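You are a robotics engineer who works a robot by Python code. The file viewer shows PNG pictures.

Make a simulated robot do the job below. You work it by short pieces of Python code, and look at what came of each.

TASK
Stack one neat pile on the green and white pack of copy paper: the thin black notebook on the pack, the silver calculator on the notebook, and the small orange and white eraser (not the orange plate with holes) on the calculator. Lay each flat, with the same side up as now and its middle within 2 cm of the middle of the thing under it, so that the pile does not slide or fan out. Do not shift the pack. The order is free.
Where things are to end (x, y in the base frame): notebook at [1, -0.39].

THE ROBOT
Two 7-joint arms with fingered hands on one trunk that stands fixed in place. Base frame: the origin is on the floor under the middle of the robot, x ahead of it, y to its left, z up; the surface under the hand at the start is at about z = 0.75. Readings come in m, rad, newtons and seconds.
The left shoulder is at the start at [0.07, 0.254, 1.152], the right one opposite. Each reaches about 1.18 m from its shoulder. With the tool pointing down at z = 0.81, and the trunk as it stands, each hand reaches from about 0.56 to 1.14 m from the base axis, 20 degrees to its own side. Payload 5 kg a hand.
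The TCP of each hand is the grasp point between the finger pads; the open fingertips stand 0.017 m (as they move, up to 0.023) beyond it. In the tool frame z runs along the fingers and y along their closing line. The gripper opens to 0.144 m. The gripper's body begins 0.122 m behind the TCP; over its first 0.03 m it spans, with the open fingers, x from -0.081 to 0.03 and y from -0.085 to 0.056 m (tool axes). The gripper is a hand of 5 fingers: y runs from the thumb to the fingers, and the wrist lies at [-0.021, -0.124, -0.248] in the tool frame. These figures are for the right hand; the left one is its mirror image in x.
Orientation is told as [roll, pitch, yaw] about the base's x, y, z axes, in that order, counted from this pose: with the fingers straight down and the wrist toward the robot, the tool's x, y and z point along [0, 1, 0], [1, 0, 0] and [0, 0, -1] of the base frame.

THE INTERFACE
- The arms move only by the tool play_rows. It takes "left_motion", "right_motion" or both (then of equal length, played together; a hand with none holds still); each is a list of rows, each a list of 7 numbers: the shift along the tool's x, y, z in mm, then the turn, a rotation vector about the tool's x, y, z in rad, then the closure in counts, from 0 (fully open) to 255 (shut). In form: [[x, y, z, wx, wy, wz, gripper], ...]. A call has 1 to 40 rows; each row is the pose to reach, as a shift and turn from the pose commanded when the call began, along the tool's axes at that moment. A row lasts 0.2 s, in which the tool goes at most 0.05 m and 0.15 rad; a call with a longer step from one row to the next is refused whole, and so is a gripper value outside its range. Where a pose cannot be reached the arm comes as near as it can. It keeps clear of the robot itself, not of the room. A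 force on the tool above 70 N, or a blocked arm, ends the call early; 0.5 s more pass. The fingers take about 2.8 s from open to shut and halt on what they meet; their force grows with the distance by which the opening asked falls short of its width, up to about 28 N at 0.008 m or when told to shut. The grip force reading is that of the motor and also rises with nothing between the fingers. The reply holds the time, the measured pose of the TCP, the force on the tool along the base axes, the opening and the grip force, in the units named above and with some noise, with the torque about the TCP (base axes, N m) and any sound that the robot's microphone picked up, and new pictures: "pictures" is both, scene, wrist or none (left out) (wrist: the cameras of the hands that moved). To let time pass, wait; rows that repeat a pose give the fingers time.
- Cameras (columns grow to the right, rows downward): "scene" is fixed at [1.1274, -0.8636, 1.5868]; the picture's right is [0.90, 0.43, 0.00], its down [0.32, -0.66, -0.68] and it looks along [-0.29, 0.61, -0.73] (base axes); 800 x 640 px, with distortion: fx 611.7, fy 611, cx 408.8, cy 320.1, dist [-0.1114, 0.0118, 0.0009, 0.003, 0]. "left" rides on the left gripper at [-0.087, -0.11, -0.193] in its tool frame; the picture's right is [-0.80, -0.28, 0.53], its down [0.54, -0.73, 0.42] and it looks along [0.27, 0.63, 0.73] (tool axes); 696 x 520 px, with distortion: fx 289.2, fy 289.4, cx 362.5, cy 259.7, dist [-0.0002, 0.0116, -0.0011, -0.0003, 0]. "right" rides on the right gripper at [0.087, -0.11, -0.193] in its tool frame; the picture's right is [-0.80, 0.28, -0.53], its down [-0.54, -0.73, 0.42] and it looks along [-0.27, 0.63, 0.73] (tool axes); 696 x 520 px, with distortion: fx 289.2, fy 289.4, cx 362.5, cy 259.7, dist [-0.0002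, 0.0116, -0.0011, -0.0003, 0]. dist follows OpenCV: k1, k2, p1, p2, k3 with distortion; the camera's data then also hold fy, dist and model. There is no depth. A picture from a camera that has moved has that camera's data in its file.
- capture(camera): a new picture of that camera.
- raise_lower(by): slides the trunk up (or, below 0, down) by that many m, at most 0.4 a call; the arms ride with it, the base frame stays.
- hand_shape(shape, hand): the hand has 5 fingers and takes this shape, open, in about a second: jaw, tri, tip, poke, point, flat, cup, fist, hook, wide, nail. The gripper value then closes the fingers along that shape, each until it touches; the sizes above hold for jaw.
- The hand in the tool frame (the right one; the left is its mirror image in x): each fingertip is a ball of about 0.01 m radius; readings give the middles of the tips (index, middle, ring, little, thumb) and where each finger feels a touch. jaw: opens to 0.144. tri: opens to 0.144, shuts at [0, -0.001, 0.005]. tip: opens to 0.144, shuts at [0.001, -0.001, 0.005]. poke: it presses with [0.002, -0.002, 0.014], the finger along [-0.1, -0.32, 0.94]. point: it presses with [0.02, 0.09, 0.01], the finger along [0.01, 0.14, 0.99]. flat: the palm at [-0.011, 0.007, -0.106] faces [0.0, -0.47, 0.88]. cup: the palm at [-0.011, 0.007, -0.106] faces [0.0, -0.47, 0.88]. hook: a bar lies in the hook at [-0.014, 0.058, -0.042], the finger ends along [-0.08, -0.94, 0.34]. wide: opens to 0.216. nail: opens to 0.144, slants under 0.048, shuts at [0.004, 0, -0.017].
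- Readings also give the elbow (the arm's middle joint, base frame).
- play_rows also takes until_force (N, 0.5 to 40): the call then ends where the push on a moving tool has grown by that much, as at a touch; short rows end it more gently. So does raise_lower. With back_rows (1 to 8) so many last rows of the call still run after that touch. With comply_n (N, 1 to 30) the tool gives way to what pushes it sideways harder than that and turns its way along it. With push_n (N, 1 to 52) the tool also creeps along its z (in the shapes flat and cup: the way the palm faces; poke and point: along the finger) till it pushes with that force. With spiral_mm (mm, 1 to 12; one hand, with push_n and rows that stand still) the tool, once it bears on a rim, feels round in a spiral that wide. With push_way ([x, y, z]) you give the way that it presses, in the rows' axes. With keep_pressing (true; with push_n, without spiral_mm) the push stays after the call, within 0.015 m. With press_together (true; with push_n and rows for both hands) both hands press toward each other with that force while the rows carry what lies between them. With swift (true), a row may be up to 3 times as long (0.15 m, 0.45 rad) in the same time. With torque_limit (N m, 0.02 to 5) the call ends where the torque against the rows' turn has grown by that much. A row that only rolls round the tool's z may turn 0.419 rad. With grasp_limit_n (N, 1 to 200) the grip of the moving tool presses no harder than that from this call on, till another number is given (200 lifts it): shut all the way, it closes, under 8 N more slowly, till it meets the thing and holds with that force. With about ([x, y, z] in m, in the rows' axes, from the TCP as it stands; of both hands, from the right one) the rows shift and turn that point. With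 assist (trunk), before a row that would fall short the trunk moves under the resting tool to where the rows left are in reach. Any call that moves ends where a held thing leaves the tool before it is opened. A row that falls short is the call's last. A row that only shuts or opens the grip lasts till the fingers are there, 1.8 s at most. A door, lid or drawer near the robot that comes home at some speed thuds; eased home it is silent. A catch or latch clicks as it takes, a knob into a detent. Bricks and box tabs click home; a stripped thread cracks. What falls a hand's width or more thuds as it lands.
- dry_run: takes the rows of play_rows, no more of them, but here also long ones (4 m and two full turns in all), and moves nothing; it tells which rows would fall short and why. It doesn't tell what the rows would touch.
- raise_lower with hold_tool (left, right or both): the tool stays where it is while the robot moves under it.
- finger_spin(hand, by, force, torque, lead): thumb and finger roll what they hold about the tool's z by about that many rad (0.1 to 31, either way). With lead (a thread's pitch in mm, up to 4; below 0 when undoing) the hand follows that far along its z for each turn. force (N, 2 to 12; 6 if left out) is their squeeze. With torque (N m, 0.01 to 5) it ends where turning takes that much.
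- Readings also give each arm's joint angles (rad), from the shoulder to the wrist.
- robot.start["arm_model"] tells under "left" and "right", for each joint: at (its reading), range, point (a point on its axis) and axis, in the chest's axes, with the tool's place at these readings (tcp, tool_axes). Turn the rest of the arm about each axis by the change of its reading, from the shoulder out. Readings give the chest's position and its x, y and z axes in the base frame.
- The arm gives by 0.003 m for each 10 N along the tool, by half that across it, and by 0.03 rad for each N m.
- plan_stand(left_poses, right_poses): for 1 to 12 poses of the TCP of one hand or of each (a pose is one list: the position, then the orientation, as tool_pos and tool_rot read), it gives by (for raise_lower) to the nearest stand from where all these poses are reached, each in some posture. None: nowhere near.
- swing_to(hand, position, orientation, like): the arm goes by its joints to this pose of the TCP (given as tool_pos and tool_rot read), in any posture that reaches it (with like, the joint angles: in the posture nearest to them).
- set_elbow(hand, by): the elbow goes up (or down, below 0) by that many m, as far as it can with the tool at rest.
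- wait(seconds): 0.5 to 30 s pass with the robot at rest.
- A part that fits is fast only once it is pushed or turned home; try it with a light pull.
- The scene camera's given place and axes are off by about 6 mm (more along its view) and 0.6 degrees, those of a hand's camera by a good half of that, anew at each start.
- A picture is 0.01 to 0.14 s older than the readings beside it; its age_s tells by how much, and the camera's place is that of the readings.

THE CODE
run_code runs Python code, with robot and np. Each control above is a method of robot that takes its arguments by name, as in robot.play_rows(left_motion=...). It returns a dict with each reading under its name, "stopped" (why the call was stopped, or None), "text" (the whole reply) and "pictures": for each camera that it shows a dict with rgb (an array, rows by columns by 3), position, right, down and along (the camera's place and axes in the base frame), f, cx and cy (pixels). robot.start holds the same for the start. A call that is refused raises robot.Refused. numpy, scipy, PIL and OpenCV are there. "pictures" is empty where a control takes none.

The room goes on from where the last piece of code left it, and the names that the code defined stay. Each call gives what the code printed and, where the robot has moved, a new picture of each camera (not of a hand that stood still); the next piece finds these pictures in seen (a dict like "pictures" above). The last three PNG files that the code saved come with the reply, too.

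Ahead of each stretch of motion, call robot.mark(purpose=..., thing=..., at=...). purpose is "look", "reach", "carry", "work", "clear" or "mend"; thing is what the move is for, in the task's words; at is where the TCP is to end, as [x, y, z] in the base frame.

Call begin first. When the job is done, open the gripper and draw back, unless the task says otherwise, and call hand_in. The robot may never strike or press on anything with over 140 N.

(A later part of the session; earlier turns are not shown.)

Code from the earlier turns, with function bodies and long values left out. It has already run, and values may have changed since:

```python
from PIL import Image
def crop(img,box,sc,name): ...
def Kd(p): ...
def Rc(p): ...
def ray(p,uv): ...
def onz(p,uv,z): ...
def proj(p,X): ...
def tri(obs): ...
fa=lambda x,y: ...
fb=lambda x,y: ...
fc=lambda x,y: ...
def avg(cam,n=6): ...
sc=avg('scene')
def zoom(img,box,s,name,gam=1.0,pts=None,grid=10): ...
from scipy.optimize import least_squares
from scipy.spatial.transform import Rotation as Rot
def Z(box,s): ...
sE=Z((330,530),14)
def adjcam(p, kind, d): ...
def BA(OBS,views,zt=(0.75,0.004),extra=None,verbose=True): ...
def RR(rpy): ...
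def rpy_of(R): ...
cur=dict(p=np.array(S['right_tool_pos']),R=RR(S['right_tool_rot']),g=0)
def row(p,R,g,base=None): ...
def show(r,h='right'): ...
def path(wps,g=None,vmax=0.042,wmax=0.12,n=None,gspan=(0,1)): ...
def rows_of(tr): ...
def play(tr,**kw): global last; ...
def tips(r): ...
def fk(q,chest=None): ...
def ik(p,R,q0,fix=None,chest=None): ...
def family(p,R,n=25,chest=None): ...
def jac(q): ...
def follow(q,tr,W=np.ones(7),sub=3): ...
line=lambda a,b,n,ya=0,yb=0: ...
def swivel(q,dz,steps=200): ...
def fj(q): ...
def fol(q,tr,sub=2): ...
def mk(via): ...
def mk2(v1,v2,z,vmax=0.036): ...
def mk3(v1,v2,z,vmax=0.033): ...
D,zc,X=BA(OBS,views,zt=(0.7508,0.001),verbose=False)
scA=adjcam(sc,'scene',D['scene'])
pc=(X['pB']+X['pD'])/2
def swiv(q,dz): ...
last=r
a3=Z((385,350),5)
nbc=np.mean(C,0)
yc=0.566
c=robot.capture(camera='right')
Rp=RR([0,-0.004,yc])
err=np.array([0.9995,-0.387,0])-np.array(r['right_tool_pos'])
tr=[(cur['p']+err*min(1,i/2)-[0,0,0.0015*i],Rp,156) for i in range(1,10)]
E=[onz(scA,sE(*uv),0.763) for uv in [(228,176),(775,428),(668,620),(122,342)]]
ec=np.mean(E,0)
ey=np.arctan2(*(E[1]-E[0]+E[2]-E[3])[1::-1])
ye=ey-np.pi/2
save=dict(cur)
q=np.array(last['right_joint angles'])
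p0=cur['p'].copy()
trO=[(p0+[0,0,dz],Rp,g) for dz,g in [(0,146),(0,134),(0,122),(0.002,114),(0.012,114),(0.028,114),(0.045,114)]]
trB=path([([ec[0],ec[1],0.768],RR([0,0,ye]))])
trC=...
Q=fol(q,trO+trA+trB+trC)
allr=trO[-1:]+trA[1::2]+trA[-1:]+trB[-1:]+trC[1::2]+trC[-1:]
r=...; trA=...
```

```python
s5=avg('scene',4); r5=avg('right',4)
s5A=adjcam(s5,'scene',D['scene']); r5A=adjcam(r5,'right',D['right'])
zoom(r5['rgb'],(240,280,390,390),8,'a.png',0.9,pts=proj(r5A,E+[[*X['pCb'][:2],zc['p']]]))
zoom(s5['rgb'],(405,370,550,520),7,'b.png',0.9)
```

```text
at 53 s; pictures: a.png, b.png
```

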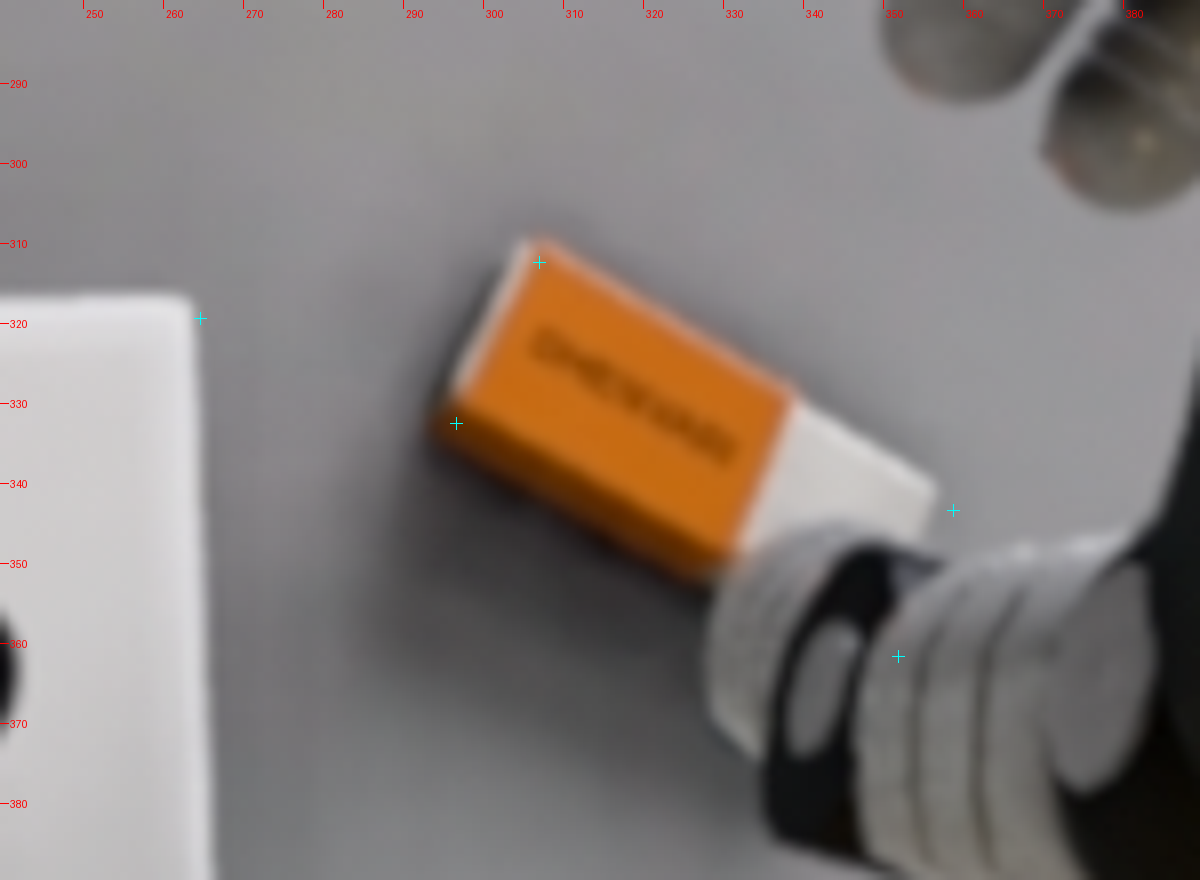

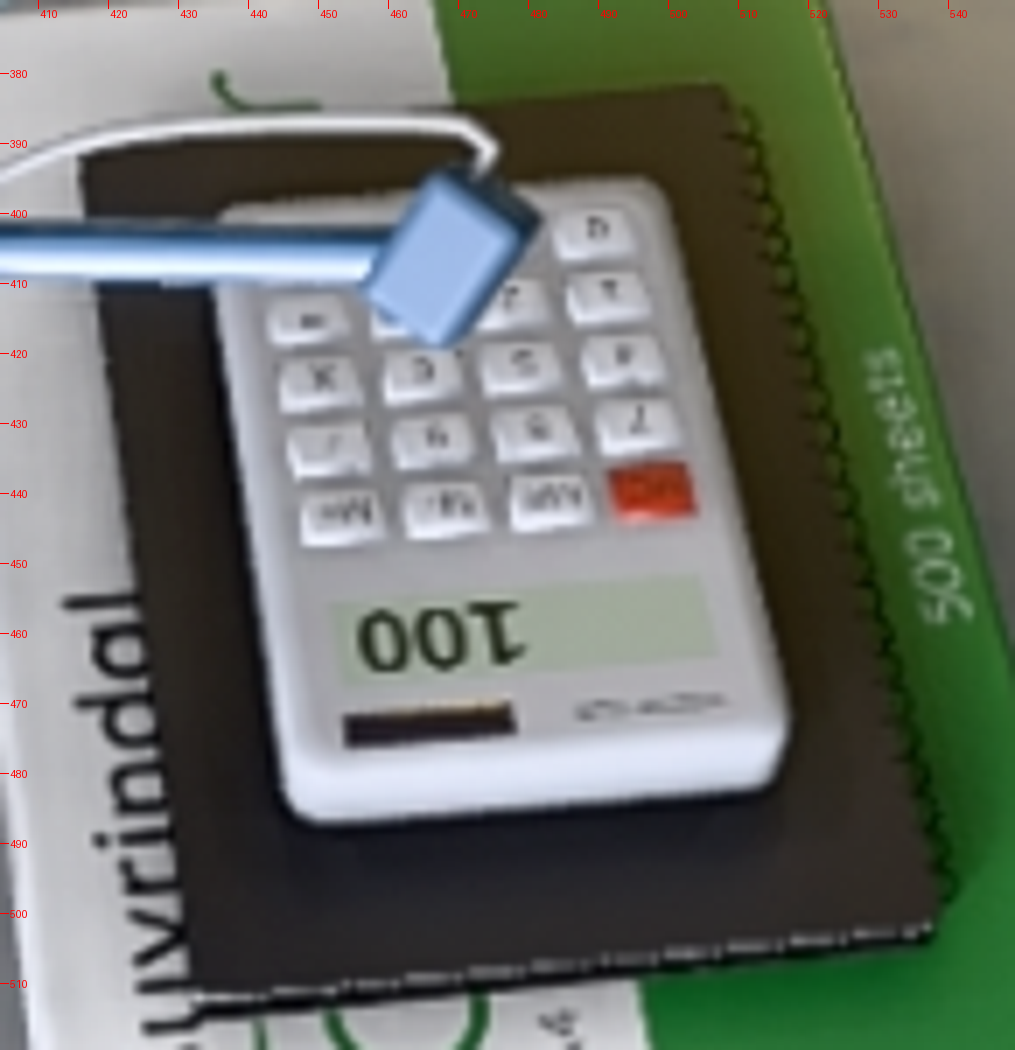

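```python
a5=Z((240,280),8); b5=Z((405,370),7)
for z in (0.763,0.766):
    P=[onz(r5A,a5(*uv),z) for uv in [(447,398),(528,232),(942,488)]]; print(z,np.array(P),(P[0]+P[2])/2)
print('pack corner',onz(r5A,a5(192,296),0.803),onz(r5A,a5(192,296),0.806),X['pCb'])
dz=0.815-0.7513
kk={'k8':(537,428),'k9':(437,438),'k0':(597,228),'red':(653,488),'disp1':(720,655),'disp2':(705,574),'disp3':(330,602),'disp4':(340,688)}
A=np.array([X[k][:2] for k in kk]); B=np.array([onz(s5A,b5(*uv),X[k][2]+dz)[:2] for k,uv in kk.items()])
H=(A-A.mean(0)).T@(B-B.mean(0)); th=np.arctan2(H[0,1]-H[1,0],H[0,0]+H[1,1]); R2=np.array([[np.cos(th),-np.sin(th)],[np.sin(th),np.cos(th)]])
cc=B.mean(0)+R2@(np.array([0.6002,-0.0012])-A.mean(0)); print('calc centre',cc,np.degrees(th),'notebook',nbc)
cur['p']=np.array(last['right_tool_pos']); cur['R']=RR(last['right_tool_rot'])
Re=RR([0,0,ye])
r=play(path([([0.9255,-0.5975,0.777],Re)],g=208,vmax=0.018))
tr=[(cur['p']-[0,0,0.0013*i],Re,208) for i in range(1,11)]
r=play(tr,until_force=2.0); print(tips(r))
```

```text
0.763 [[ 0.9584 -0.5878  0.763 ]
 [ 0.9587 -0.6101  0.763 ]
 [ 0.897  -0.6092  0.763 ]] [ 0.9277 -0.5985  0.763 ]
0.766 [[ 0.9591 -0.5866  0.766 ]
 [ 0.9594 -0.6087  0.766 ]
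 [ 0.8984 -0.6078  0.766 ]] [ 0.9287 -0.5972  0.766 ]
pack corner [ 0.9923 -0.5682  0.803 ] [ 0.9926 -0.5671  0.806 ] [ 0.9907 -0.5668  0.7514]
calc centre [ 0.9999 -0.3863] 31.481229076695183 notebook [ 0.9997 -0.3875  0.815 ]
stopped : None
time : 54.2
right_tool_pos : [0.9244, -0.5983, 0.7762]
right_tool_rot : [0.003, 0.001, -1.554]
right_contact_force : [0.2, 0.2, 0.7]
right_ft_torque : [-0.01, -0.02, 0.0]
right_opening : 0.0409
right_gripper_force : 0.1
right_shape : wide
right_fingertips : [[0.0077, 0.0298, 0.0061], [-0.0162, 0.0308, 0.0041], [-0.0392, 0.0315, 0.0003], [-0.0597, 0.0337, -0.0173], [0.0001, -0.0311, 0.0035]]
right_joint angles : [1.346, 0.623, -1.332, 0.78, 0.724, -1.593, 1.709]
right_elbow : [0.4623, -0.4946, 1.0609]
right joints allow a turn about the tool's z of : [0.175, -2.269]
trunk travel left (down, up) : [-0.243, 0.697]
chest position : [0.0077, -0.0019, 1.1436]
stopped : stopped in row 10 (right hand): the force on the tool changed by as much as was asked; the commanded pose now lies on the row's line, as far along as the tool got
time : 56.7
right_tool_pos : [0.925, -0.5977, 0.7673]
right_tool_rot : [0.003, 0.001, -1.554]
right_contact_force : [0.1, -0.2, 0.4]
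right_ft_torque : [-0.06, -0.01, 0.0]
right_opening : 0.0416
right_gripper_force : 0.1
right_shape : wide
right_fingertips : [[0.0077, 0.0298, 0.0061], [-0.0162, 0.0308, 0.0041], [-0.0392, 0.0315, 0.0003], [-0.0597, 0.0337, -0.0173], [0.0001, -0.0311, 0.0035]]
right_touch : [[0.0144, 0.0314, 0.0163], None, None, None, None]
right_joint angles : [1.335, 0.614, -1.328, 0.764, 0.719, -1.58, 1.71]
right_elbow : [0.4646, -0.496, 1.0568]
right joints allow a turn about the tool's z of : [0.175, -2.269]
trunk travel left (down, up) : [-0.242, 0.698]
chest position : [0.0076, -0.0018, 1.1435]
stopped in row 10 (right hand) : the force on the tool changed by as much as was asked; the commanded pose now lies on the row's line, as far along as the tool got
[[ 0.9332 -0.6274  0.7612]
 [ 0.9093 -0.6288  0.7631]
 [ 0.8863 -0.6299  0.7669]
 [ 0.8658 -0.6324  0.7844]
 [ 0.9246 -0.5666  0.7638]]
at 57 s; pictures: scene, right
```

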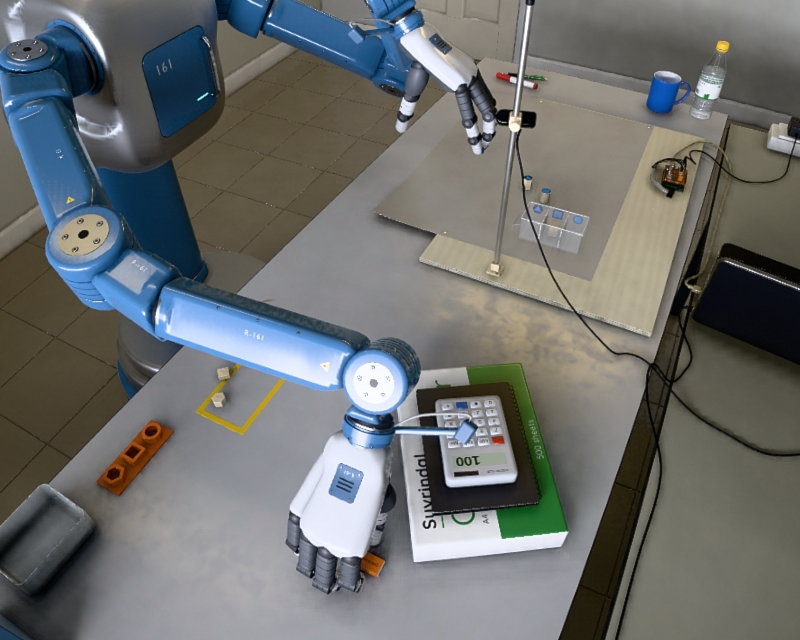

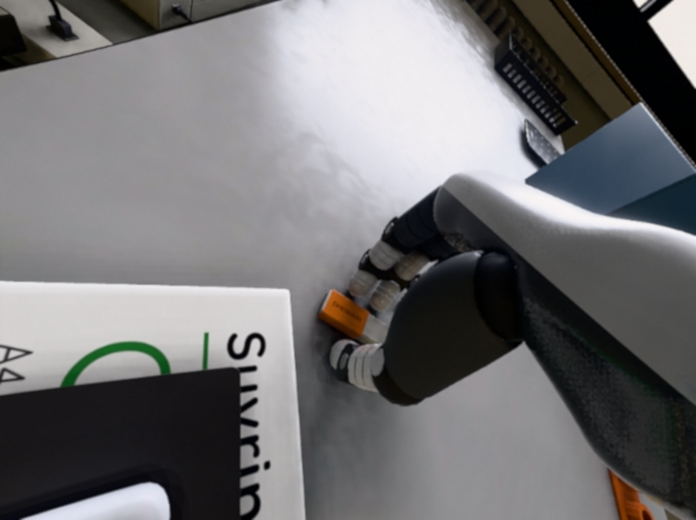

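```python
p0=cur['p'].copy()
r=play([(p0+[0.0005,0,0.0015],Re,g) for g in (214,222,230,241,241,241,241)],grasp_limit_n=8); print(tips(r))
```

```text
stopped : None
time : 59.4
right_tool_pos : [0.9267, -0.5961, 0.7683]
right_tool_rot : [0.003, 0.001, -1.554]
right_contact_force : [-0.4, -0.4, 0.3]
right_mean force : [0.02, -0.26, 0.16]
right_ft_torque : [-0.01, 0.01, 0.01]
right_opening : 0.0198
right_gripper_force : 8.3
right_shape : wide
right_fingertips : [[0.0089, 0.0185, 0.0052], [-0.0155, 0.019, 0.0054], [-0.0386, 0.0142, -0.0003], [-0.0607, 0.0172, -0.0175], [-0.0004, -0.0187, 0.0036]]
right_touch : [[0.0084, 0.0113, 0.0078], [-0.0157, 0.0115, 0.0066], None, None, [0.0001, -0.0111, 0.007]]
right_joint angles : [1.337, 0.613, -1.326, 0.764, 0.719, -1.583, 1.709]
right_elbow : [0.464, -0.4966, 1.0585]
right joints allow a turn about the tool's z of : [0.175, -2.269]
trunk travel left (down, up) : [-0.242, 0.698]
chest position : [0.0077, -0.0018, 1.1436]
[[ 0.9359 -0.6144  0.7631]
 [ 0.9115 -0.6154  0.7628]
 [ 0.8883 -0.6109  0.7685]
 [ 0.8662 -0.6143  0.7856]
 [ 0.926  -0.5774  0.7647]]
at 59 s; pictures: scene, right
```

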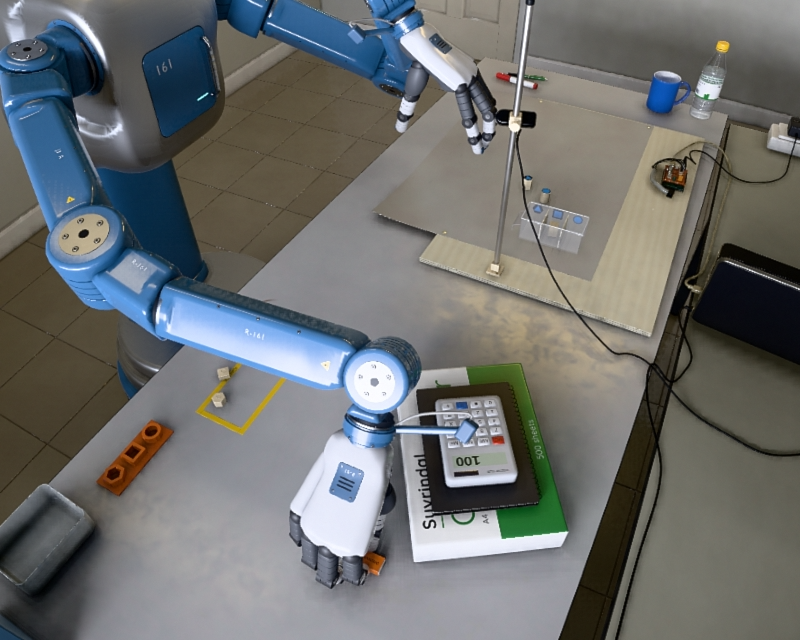

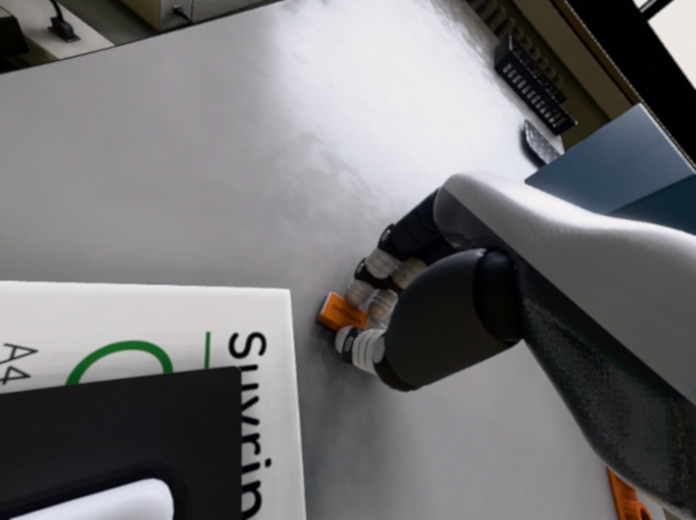

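```python
re0=avg('right',3)
robot.mark(purpose='carry',thing='small orange and white eraser',at=[1.0,-0.3865,0.856])
cur['p']=np.array(last['right_tool_pos']); cur['R']=RR(last['right_tool_rot'])
yf=np.radians(31.8)
tr=path([([0.9267,-0.5961,0.815],RR([0,0,ye])),([0.935,-0.575,0.88],RR([0,0,ye+0.35])),([0.985,-0.43,0.897],RR([0,0,yf-0.3])),([1.0,-0.3865,0.875],RR([0,0,yf]))],vmax=0.03,wmax=0.125)
d=robot.dry_run(right_motion=rows_of(tr))['text']; print(len(tr),d)
if d.startswith('every'):
    r=play(tr); print(tips(r))
    re1=avg('right',3)
    zoom(re0['rgb'],(290,260,410,370),7,'a.png',0.8); zoom(re1['rgb'],(230,230,430,420),6,'b.png',0.8)
```

```text
23 every row is in reach
right fingertips at the last pose, as now bent (base frame): [[1.011, -0.369, 0.869], [1.024, -0.391, 0.869], [1.032, -0.413, 0.874], [1.046, -0.43, 0.891], [0.983, -0.397, 0.87]]
stopped : None
time : 64.5
right_tool_pos : [0.998, -0.3856, 0.8721]
right_tool_rot : [-0.003, 0.004, 0.555]
right_contact_force : [-0.3, -0.4, -0.4]
right_ft_torque : [-0.01, 0.0, 0.02]
right_opening : 0.0191
right_gripper_force : 7.9
right_shape : wide
right_fingertips : [[0.0089, 0.0185, 0.0052], [-0.0155, 0.019, 0.0054], [-0.0386, 0.0142, -0.0003], [-0.0607, 0.0172, -0.0175], [-0.0004, -0.0187, 0.0036]]
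right_touch : [[0.0092, 0.0111, 0.0072], [-0.0159, 0.0104, 0.0063], None, None, [-0.0005, -0.0113, 0.0083]]
right_joint angles : [1.365, 0.611, -1.101, 0.819, 1.473, -1.11, -0.461]
right_elbow : [0.4667, -0.4972, 1.0869]
right joints allow a turn about the tool's z of : [2.094, -0.349]
trunk travel left (down, up) : [-0.242, 0.698]
chest position : [0.0086, -0.0013, 1.1512]
[[ 1.009  -0.3683  0.8668]
 [ 1.0223 -0.3888  0.8667]
 [ 1.0304 -0.4109  0.8725]
 [ 1.0446 -0.428   0.8897]
 [ 0.9823 -0.3958  0.8686]]
at 64 s; pictures: scene, right, a.png, b.png
```

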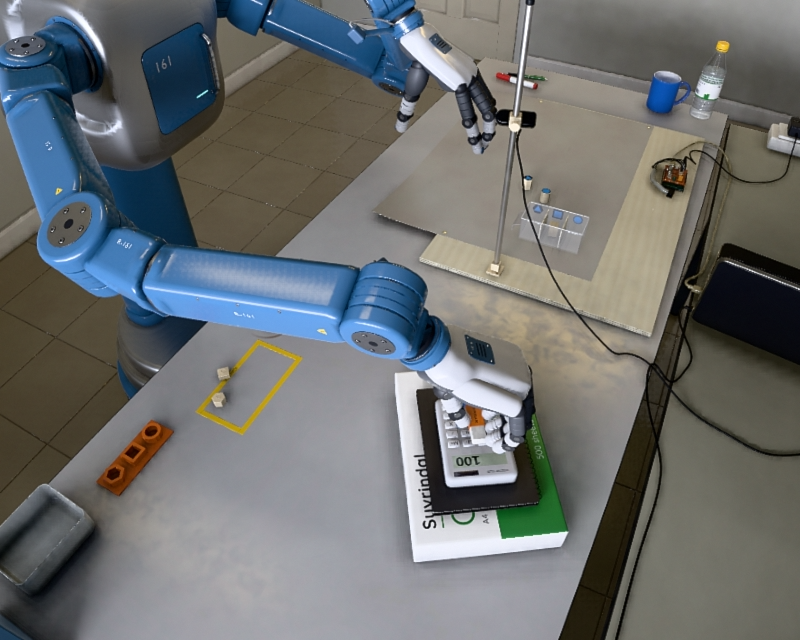

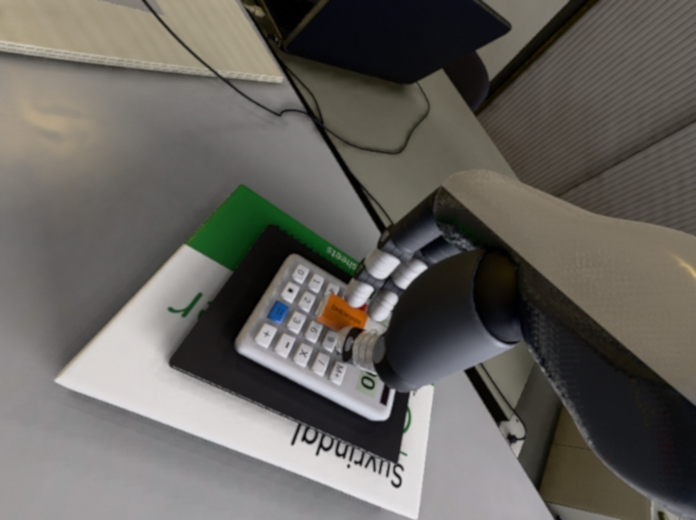

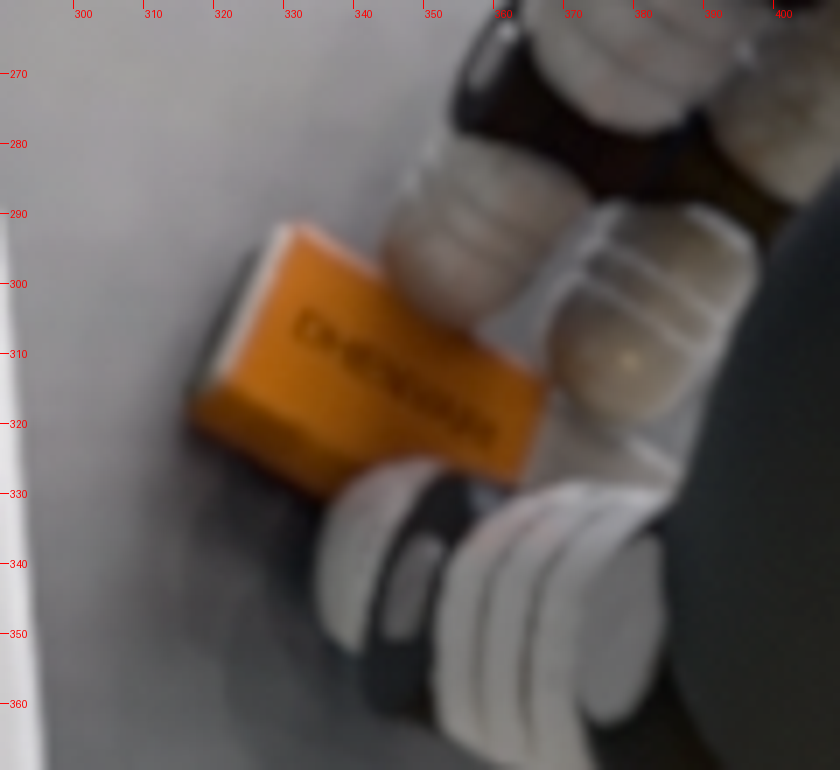

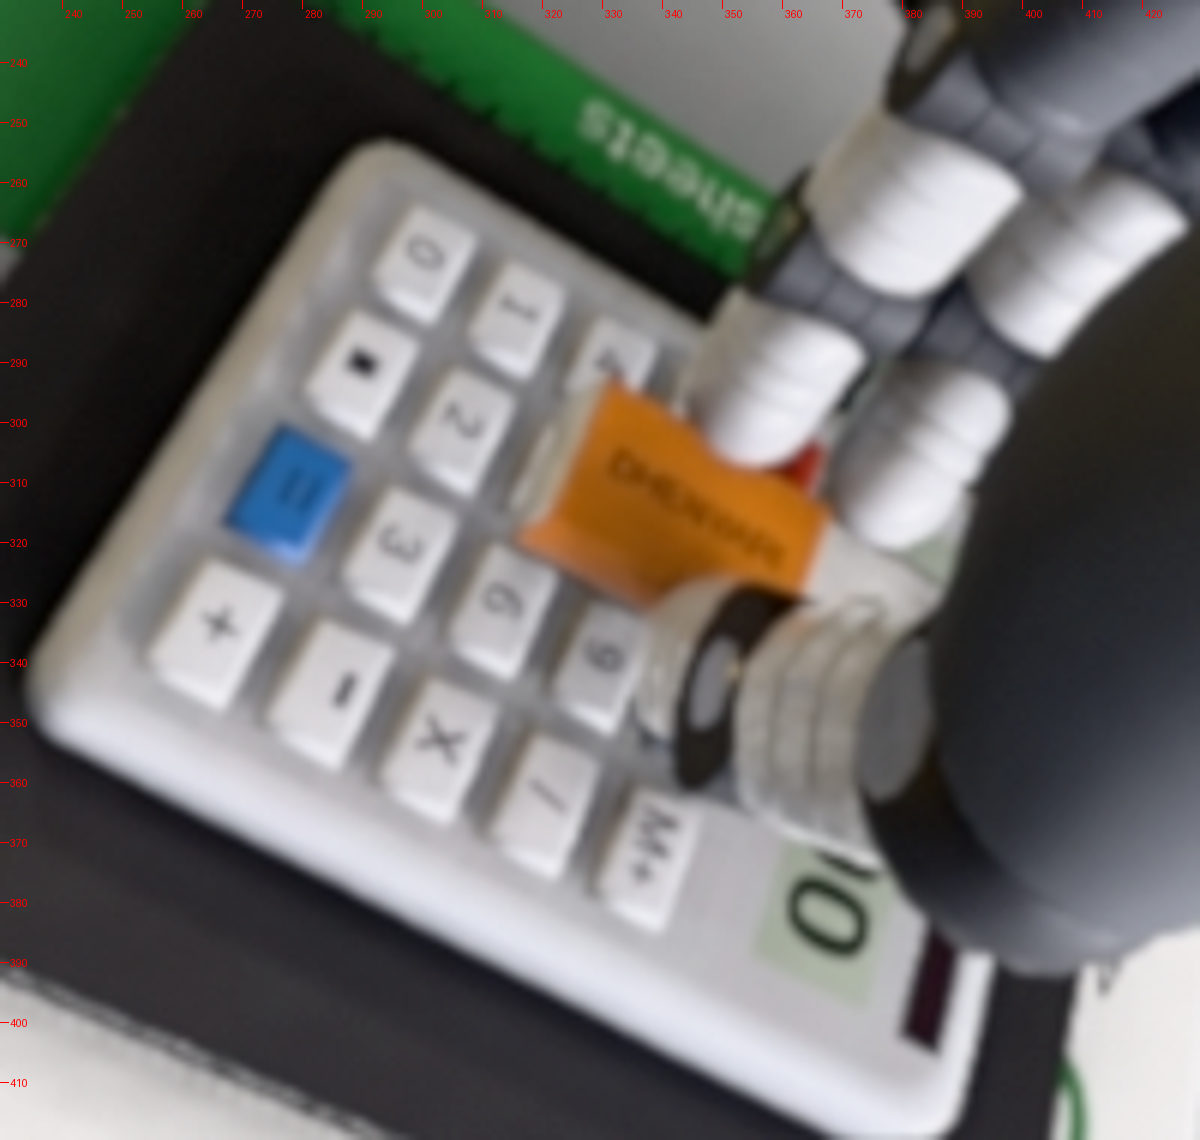

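```python
re1A=adjcam(re1,'right',D['right']); re0A=adjcam(re0,'right',D['right'])
b6=Z((230,230),6); a6=Z((290,260),7)
pts={'k0':b6(425,255),'k9':b6(603,657),'blue':b6(297,489),'disp3':b6(751,950),'disp4':b6(862,1006)}
c0=np.array([0.6002,-0.0012,0.7513])
def f(x):
    Rz=Rot.from_euler('z',x[3]).as_matrix()
    return np.ravel([proj(re1A,Rz@(X[k]-c0)+x[:3])[0]-uv for k,uv in pts.items()])
s=least_squares(f,[1,-0.386,0.816,0.55]); print(s.x,np.degrees(s.x[3]),s.fun)
zt_=last['right_tool_pos'][2]-0.0055
Pa=onz(re1A,b6(548,512),zt_); Pb=onz(re1A,b6(603,372),zt_); Pc=onz(re1A,b6(830,508),zt_)
u=(Pc-Pb)/np.linalg.norm(Pc-Pb); ecen=(Pa+Pb)/2+u*0.0305
print(Pa,Pb,Pc,'eraser centre',ecen,'axis',np.degrees(np.arctan2(u[1],u[0]))+90,'tcp',last['right_tool_pos'])
```

```text
[ 0.9975 -0.3865  0.8131  0.5511] 31.57855319950076 [-0.3708  0.0383  0.01   -0.3833  0.3175 -0.0131  0.5883  0.2839 -0.5934
  0.0681]
[ 0.9715 -0.3669  0.8666] [ 0.9895 -0.3547  0.8666] [ 1.0103 -0.3871  0.8666] eraser centre [ 0.997  -0.3864  0.8666] axis 32.683129889916195 tcp [0.998, -0.3856, 0.8721]
at 64 s; pictures: none, as the robot has not moved
```

```python
cur['p']=np.array(last['right_tool_pos']); cur['R']=RR(last['right_tool_rot'])
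Rf=RR([0,0,0.548])
r=play(path([([0.9995,-0.386,0.8585],Rf)],vmax=0.008))
tr=[(cur['p']-[0,0,0.0007*i],Rf,241) for i in range(1,15)]
r=play(tr,until_force=1.0); print(tips(r))
```

```text
stopped : None
time : 65.7
right_tool_pos : [1.0, -0.3872, 0.86]
right_tool_rot : [-0.003, 0.003, 0.553]
right_contact_force : [0.2, -0.5, -0.6]
right_ft_torque : [-0.03, -0.02, -0.02]
right_opening : 0.0191
right_gripper_force : 8.3
right_shape : wide
right_fingertips : [[0.0089, 0.0185, 0.0052], [-0.0155, 0.019, 0.0054], [-0.0386, 0.0142, -0.0003], [-0.0607, 0.0172, -0.0175], [-0.0004, -0.0187, 0.0036]]
right_touch : [[0.0092, 0.0113, 0.007], [-0.0161, 0.0111, 0.0073], None, None, [0.0, -0.0113, 0.0079]]
right_joint angles : [1.351, 0.602, -1.094, 0.798, 1.471, -1.098, -0.476]
right_elbow : [0.4676, -0.494, 1.0757]
right joints allow a turn about the tool's z of : [1.92, -0.349]
trunk travel left (down, up) : [-0.248, 0.692]
chest position : [0.0086, -0.0013, 1.1512]
stopped : None
time : 69.0
right_tool_pos : [1.0011, -0.3866, 0.8518]
right_tool_rot : [-0.004, 0.003, 0.553]
right_contact_force : [0.9, 0.3, 1.4]
right_ft_torque : [-0.03, -0.04, 0.02]
right_opening : 0.019
right_gripper_force : 7.8
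right_shape : wide
right_fingertips : [[0.0089, 0.0185, 0.0052], [-0.0155, 0.019, 0.0054], [-0.0386, 0.0142, -0.0003], [-0.0607, 0.0172, -0.0175], [-0.0004, -0.0187, 0.0036]]
right_touch : [[0.0088, 0.0113, 0.0077], [-0.0157, 0.0107, 0.0071], None, None, [-0.0008, -0.0115, 0.0083]]
right_joint angles : [1.34, 0.599, -1.093, 0.792, 1.47, -1.087, -0.482]
right_elbow : [0.4647, -0.4908, 1.0746]
right joints allow a turn about the tool's z of : [1.92, -0.175]
trunk travel left (down, up) : [-0.248, 0.692]
chest position : [0.0084, -0.0013, 1.1512]
[[ 1.0122 -0.3693  0.8465]
 [ 1.0254 -0.3898  0.8464]
 [ 1.0335 -0.412   0.8522]
 [ 1.0476 -0.4291  0.8695]
 [ 0.9854 -0.3968  0.8483]]
at 69 s; pictures: scene, right
```

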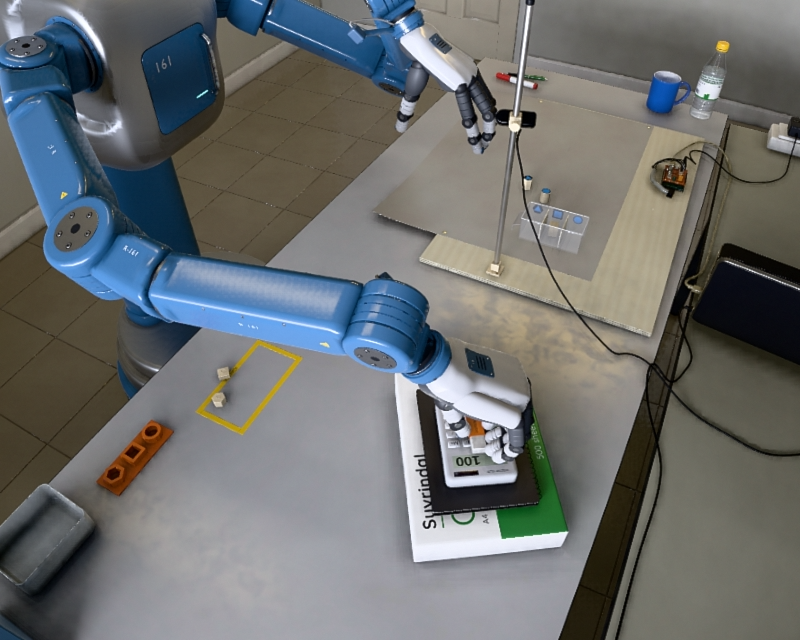

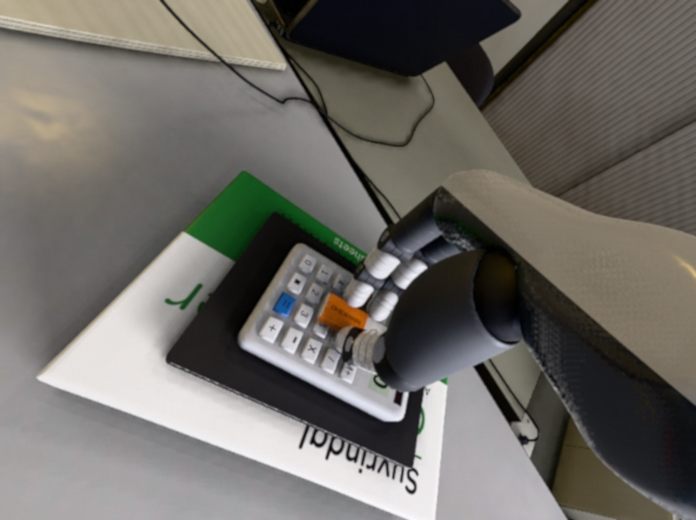

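```python
robot.mark(purpose='clear',thing='small orange and white eraser',at=[0.82,-0.45,0.97])
p0=cur['p'].copy(); save=dict(cur)
trO=[(p0+[0,0,dz],Rf,g) for dz,g in [(0,230),(0.0003,218),(0.001,206),(0.004,198),(0.014,194),(0.03,190)]]
cur.update(p=trO[-1][0],g=190)
trR=path([(p0+[-0.01,-0.004,0.075],Rf),([0.82,-0.45,0.97],RR([0,0,0.3]))],g=72,vmax=0.034,gspan=(0.1,1))
cur.update(save)
d=robot.dry_run(right_motion=rows_of(trO+trR))['text']; print(d)
if d.startswith('every'):
    r=play(trO+trR)
    s7=avg('scene',5); s7A=adjcam(s7,'scene',D['scene'])
    zoom(s7['rgb'],(385,350,580,570),5,'a.png',0.9,pts=proj(s7A,[X['pA'],X['pB'],X['pD'],X['pCb']]))
    r7=avg('right',4)
```

```text
every row is in reach
right fingertips at the last pose, as now bent (base frame): [[0.837, -0.437, 0.967], [0.844, -0.461, 0.967], [0.846, -0.485, 0.972], [0.855, -0.505, 0.989], [0.803, -0.457, 0.968]]
stopped : None
time : 74.4
right_tool_pos : [0.8206, -0.4511, 0.9747]
right_tool_rot : [0.002, 0.002, 0.302]
right_contact_force : [-0.2, -1.6, 0.2]
right_ft_torque : [0.0, 0.01, 0.05]
right_opening : 0.1481
right_gripper_force : 0.0
right_shape : wide
right_fingertips : [[0.0077, 0.0825, 0.0045], [-0.0165, 0.087, 0.0032], [-0.0387, 0.0883, -0.0025], [-0.0596, 0.0826, -0.0285], [0.0003, -0.0869, -0.0011]]
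right_joint angles : [1.323, 1.089, -1.063, 1.578, 1.361, -1.215, 0.145]
right_elbow : [0.3143, -0.6538, 1.1101]
right joints allow a turn about the tool's z of : [3.142, -1.745]
trunk travel left (down, up) : [-0.248, 0.692]
chest position : [0.0073, -0.0023, 1.1515]
at 75 s; pictures: scene, right, a.png
```

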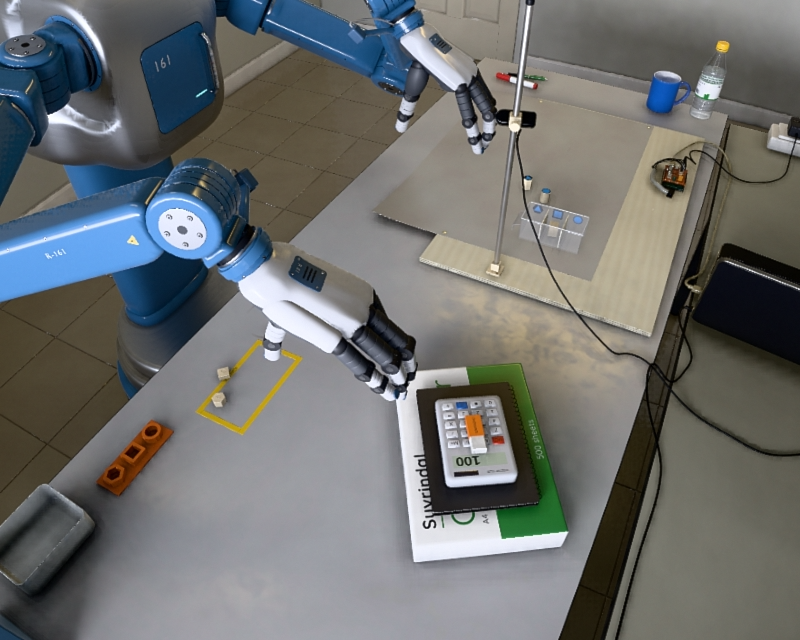

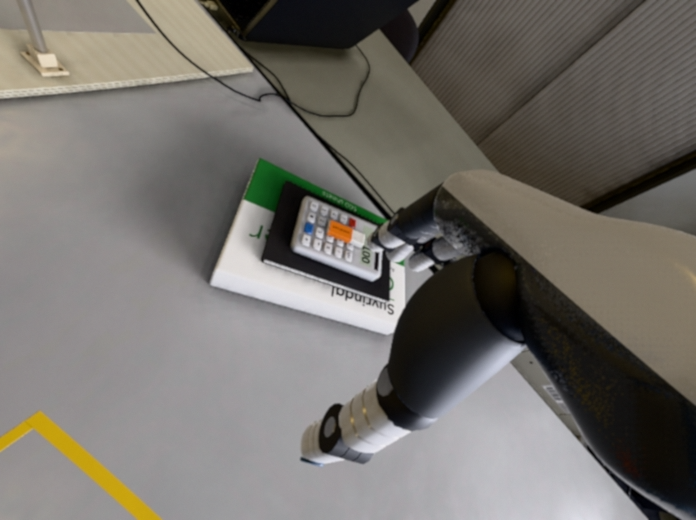

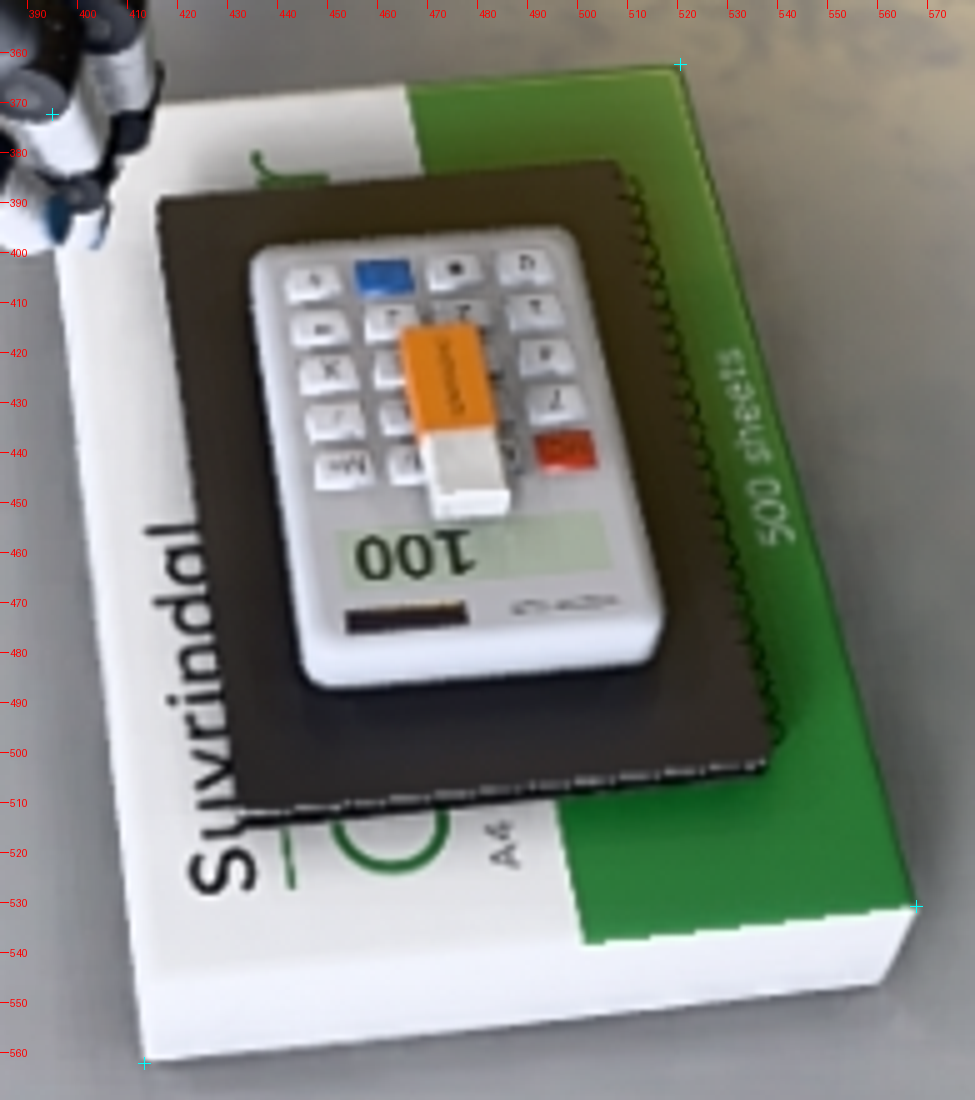

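```python
Et=np.array([onz(s7A,a3(*uv),0.8465) for uv in [(398,328),(478,322),(508,487),(430,493)]]); e=Et.mean(0)
print('pack',pc[:2],'notebook',nbc[:2],'calc',cc,'eraser',e[:2])
print('offsets mm',1000*np.linalg.norm(nbc[:2]-pc[:2]),1000*np.linalg.norm(cc-nbc[:2]),1000*np.linalg.norm(e[:2]-cc))
df=np.abs(s7['rgb'].astype(int)-sc['rgb'].astype(int)).max(2)
Image.fromarray(np.clip(df*3,0,255).astype(np.uint8)).save('a.png')
zoom(r7['rgb'],(200,150,420,345),5,'b.png',0.9)
```

```text
pack [ 1.0006 -0.385 ] notebook [ 0.9997 -0.3875] calc [ 0.9999 -0.3863] eraser [ 1.0011 -0.3886]
offsets mm 2.6675102646331466 1.2052850446894685 2.647187562402208
at 75 s; pictures: a.png, b.png
```

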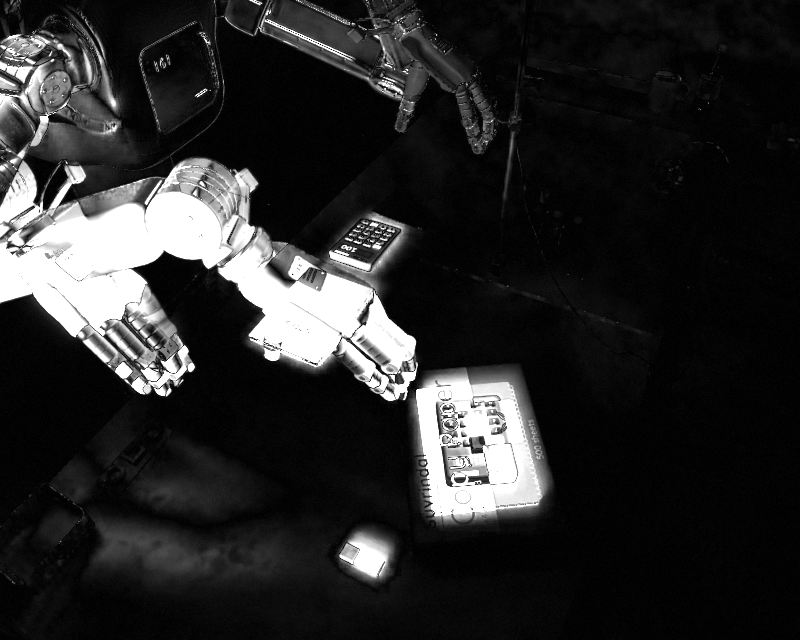

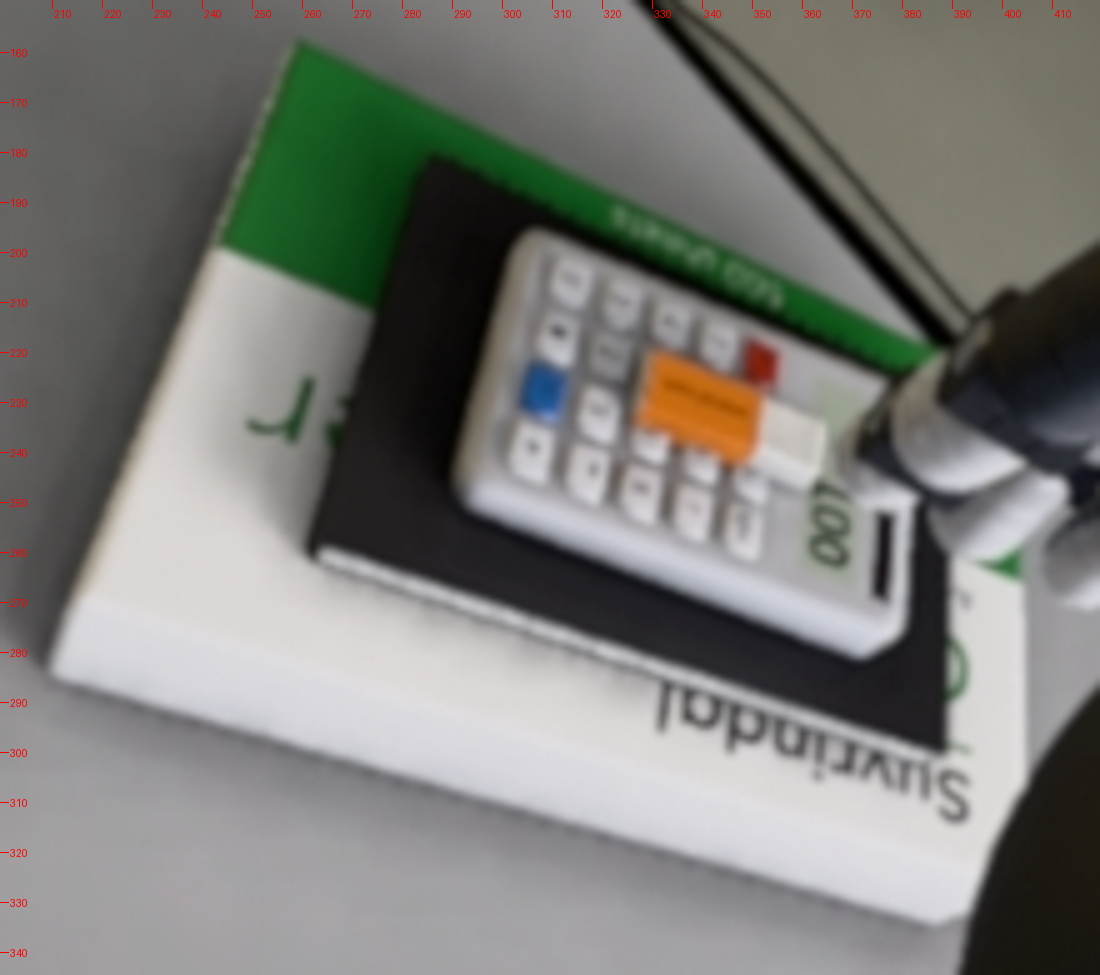

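Request:
hand_in()

```text
Handed in.
```

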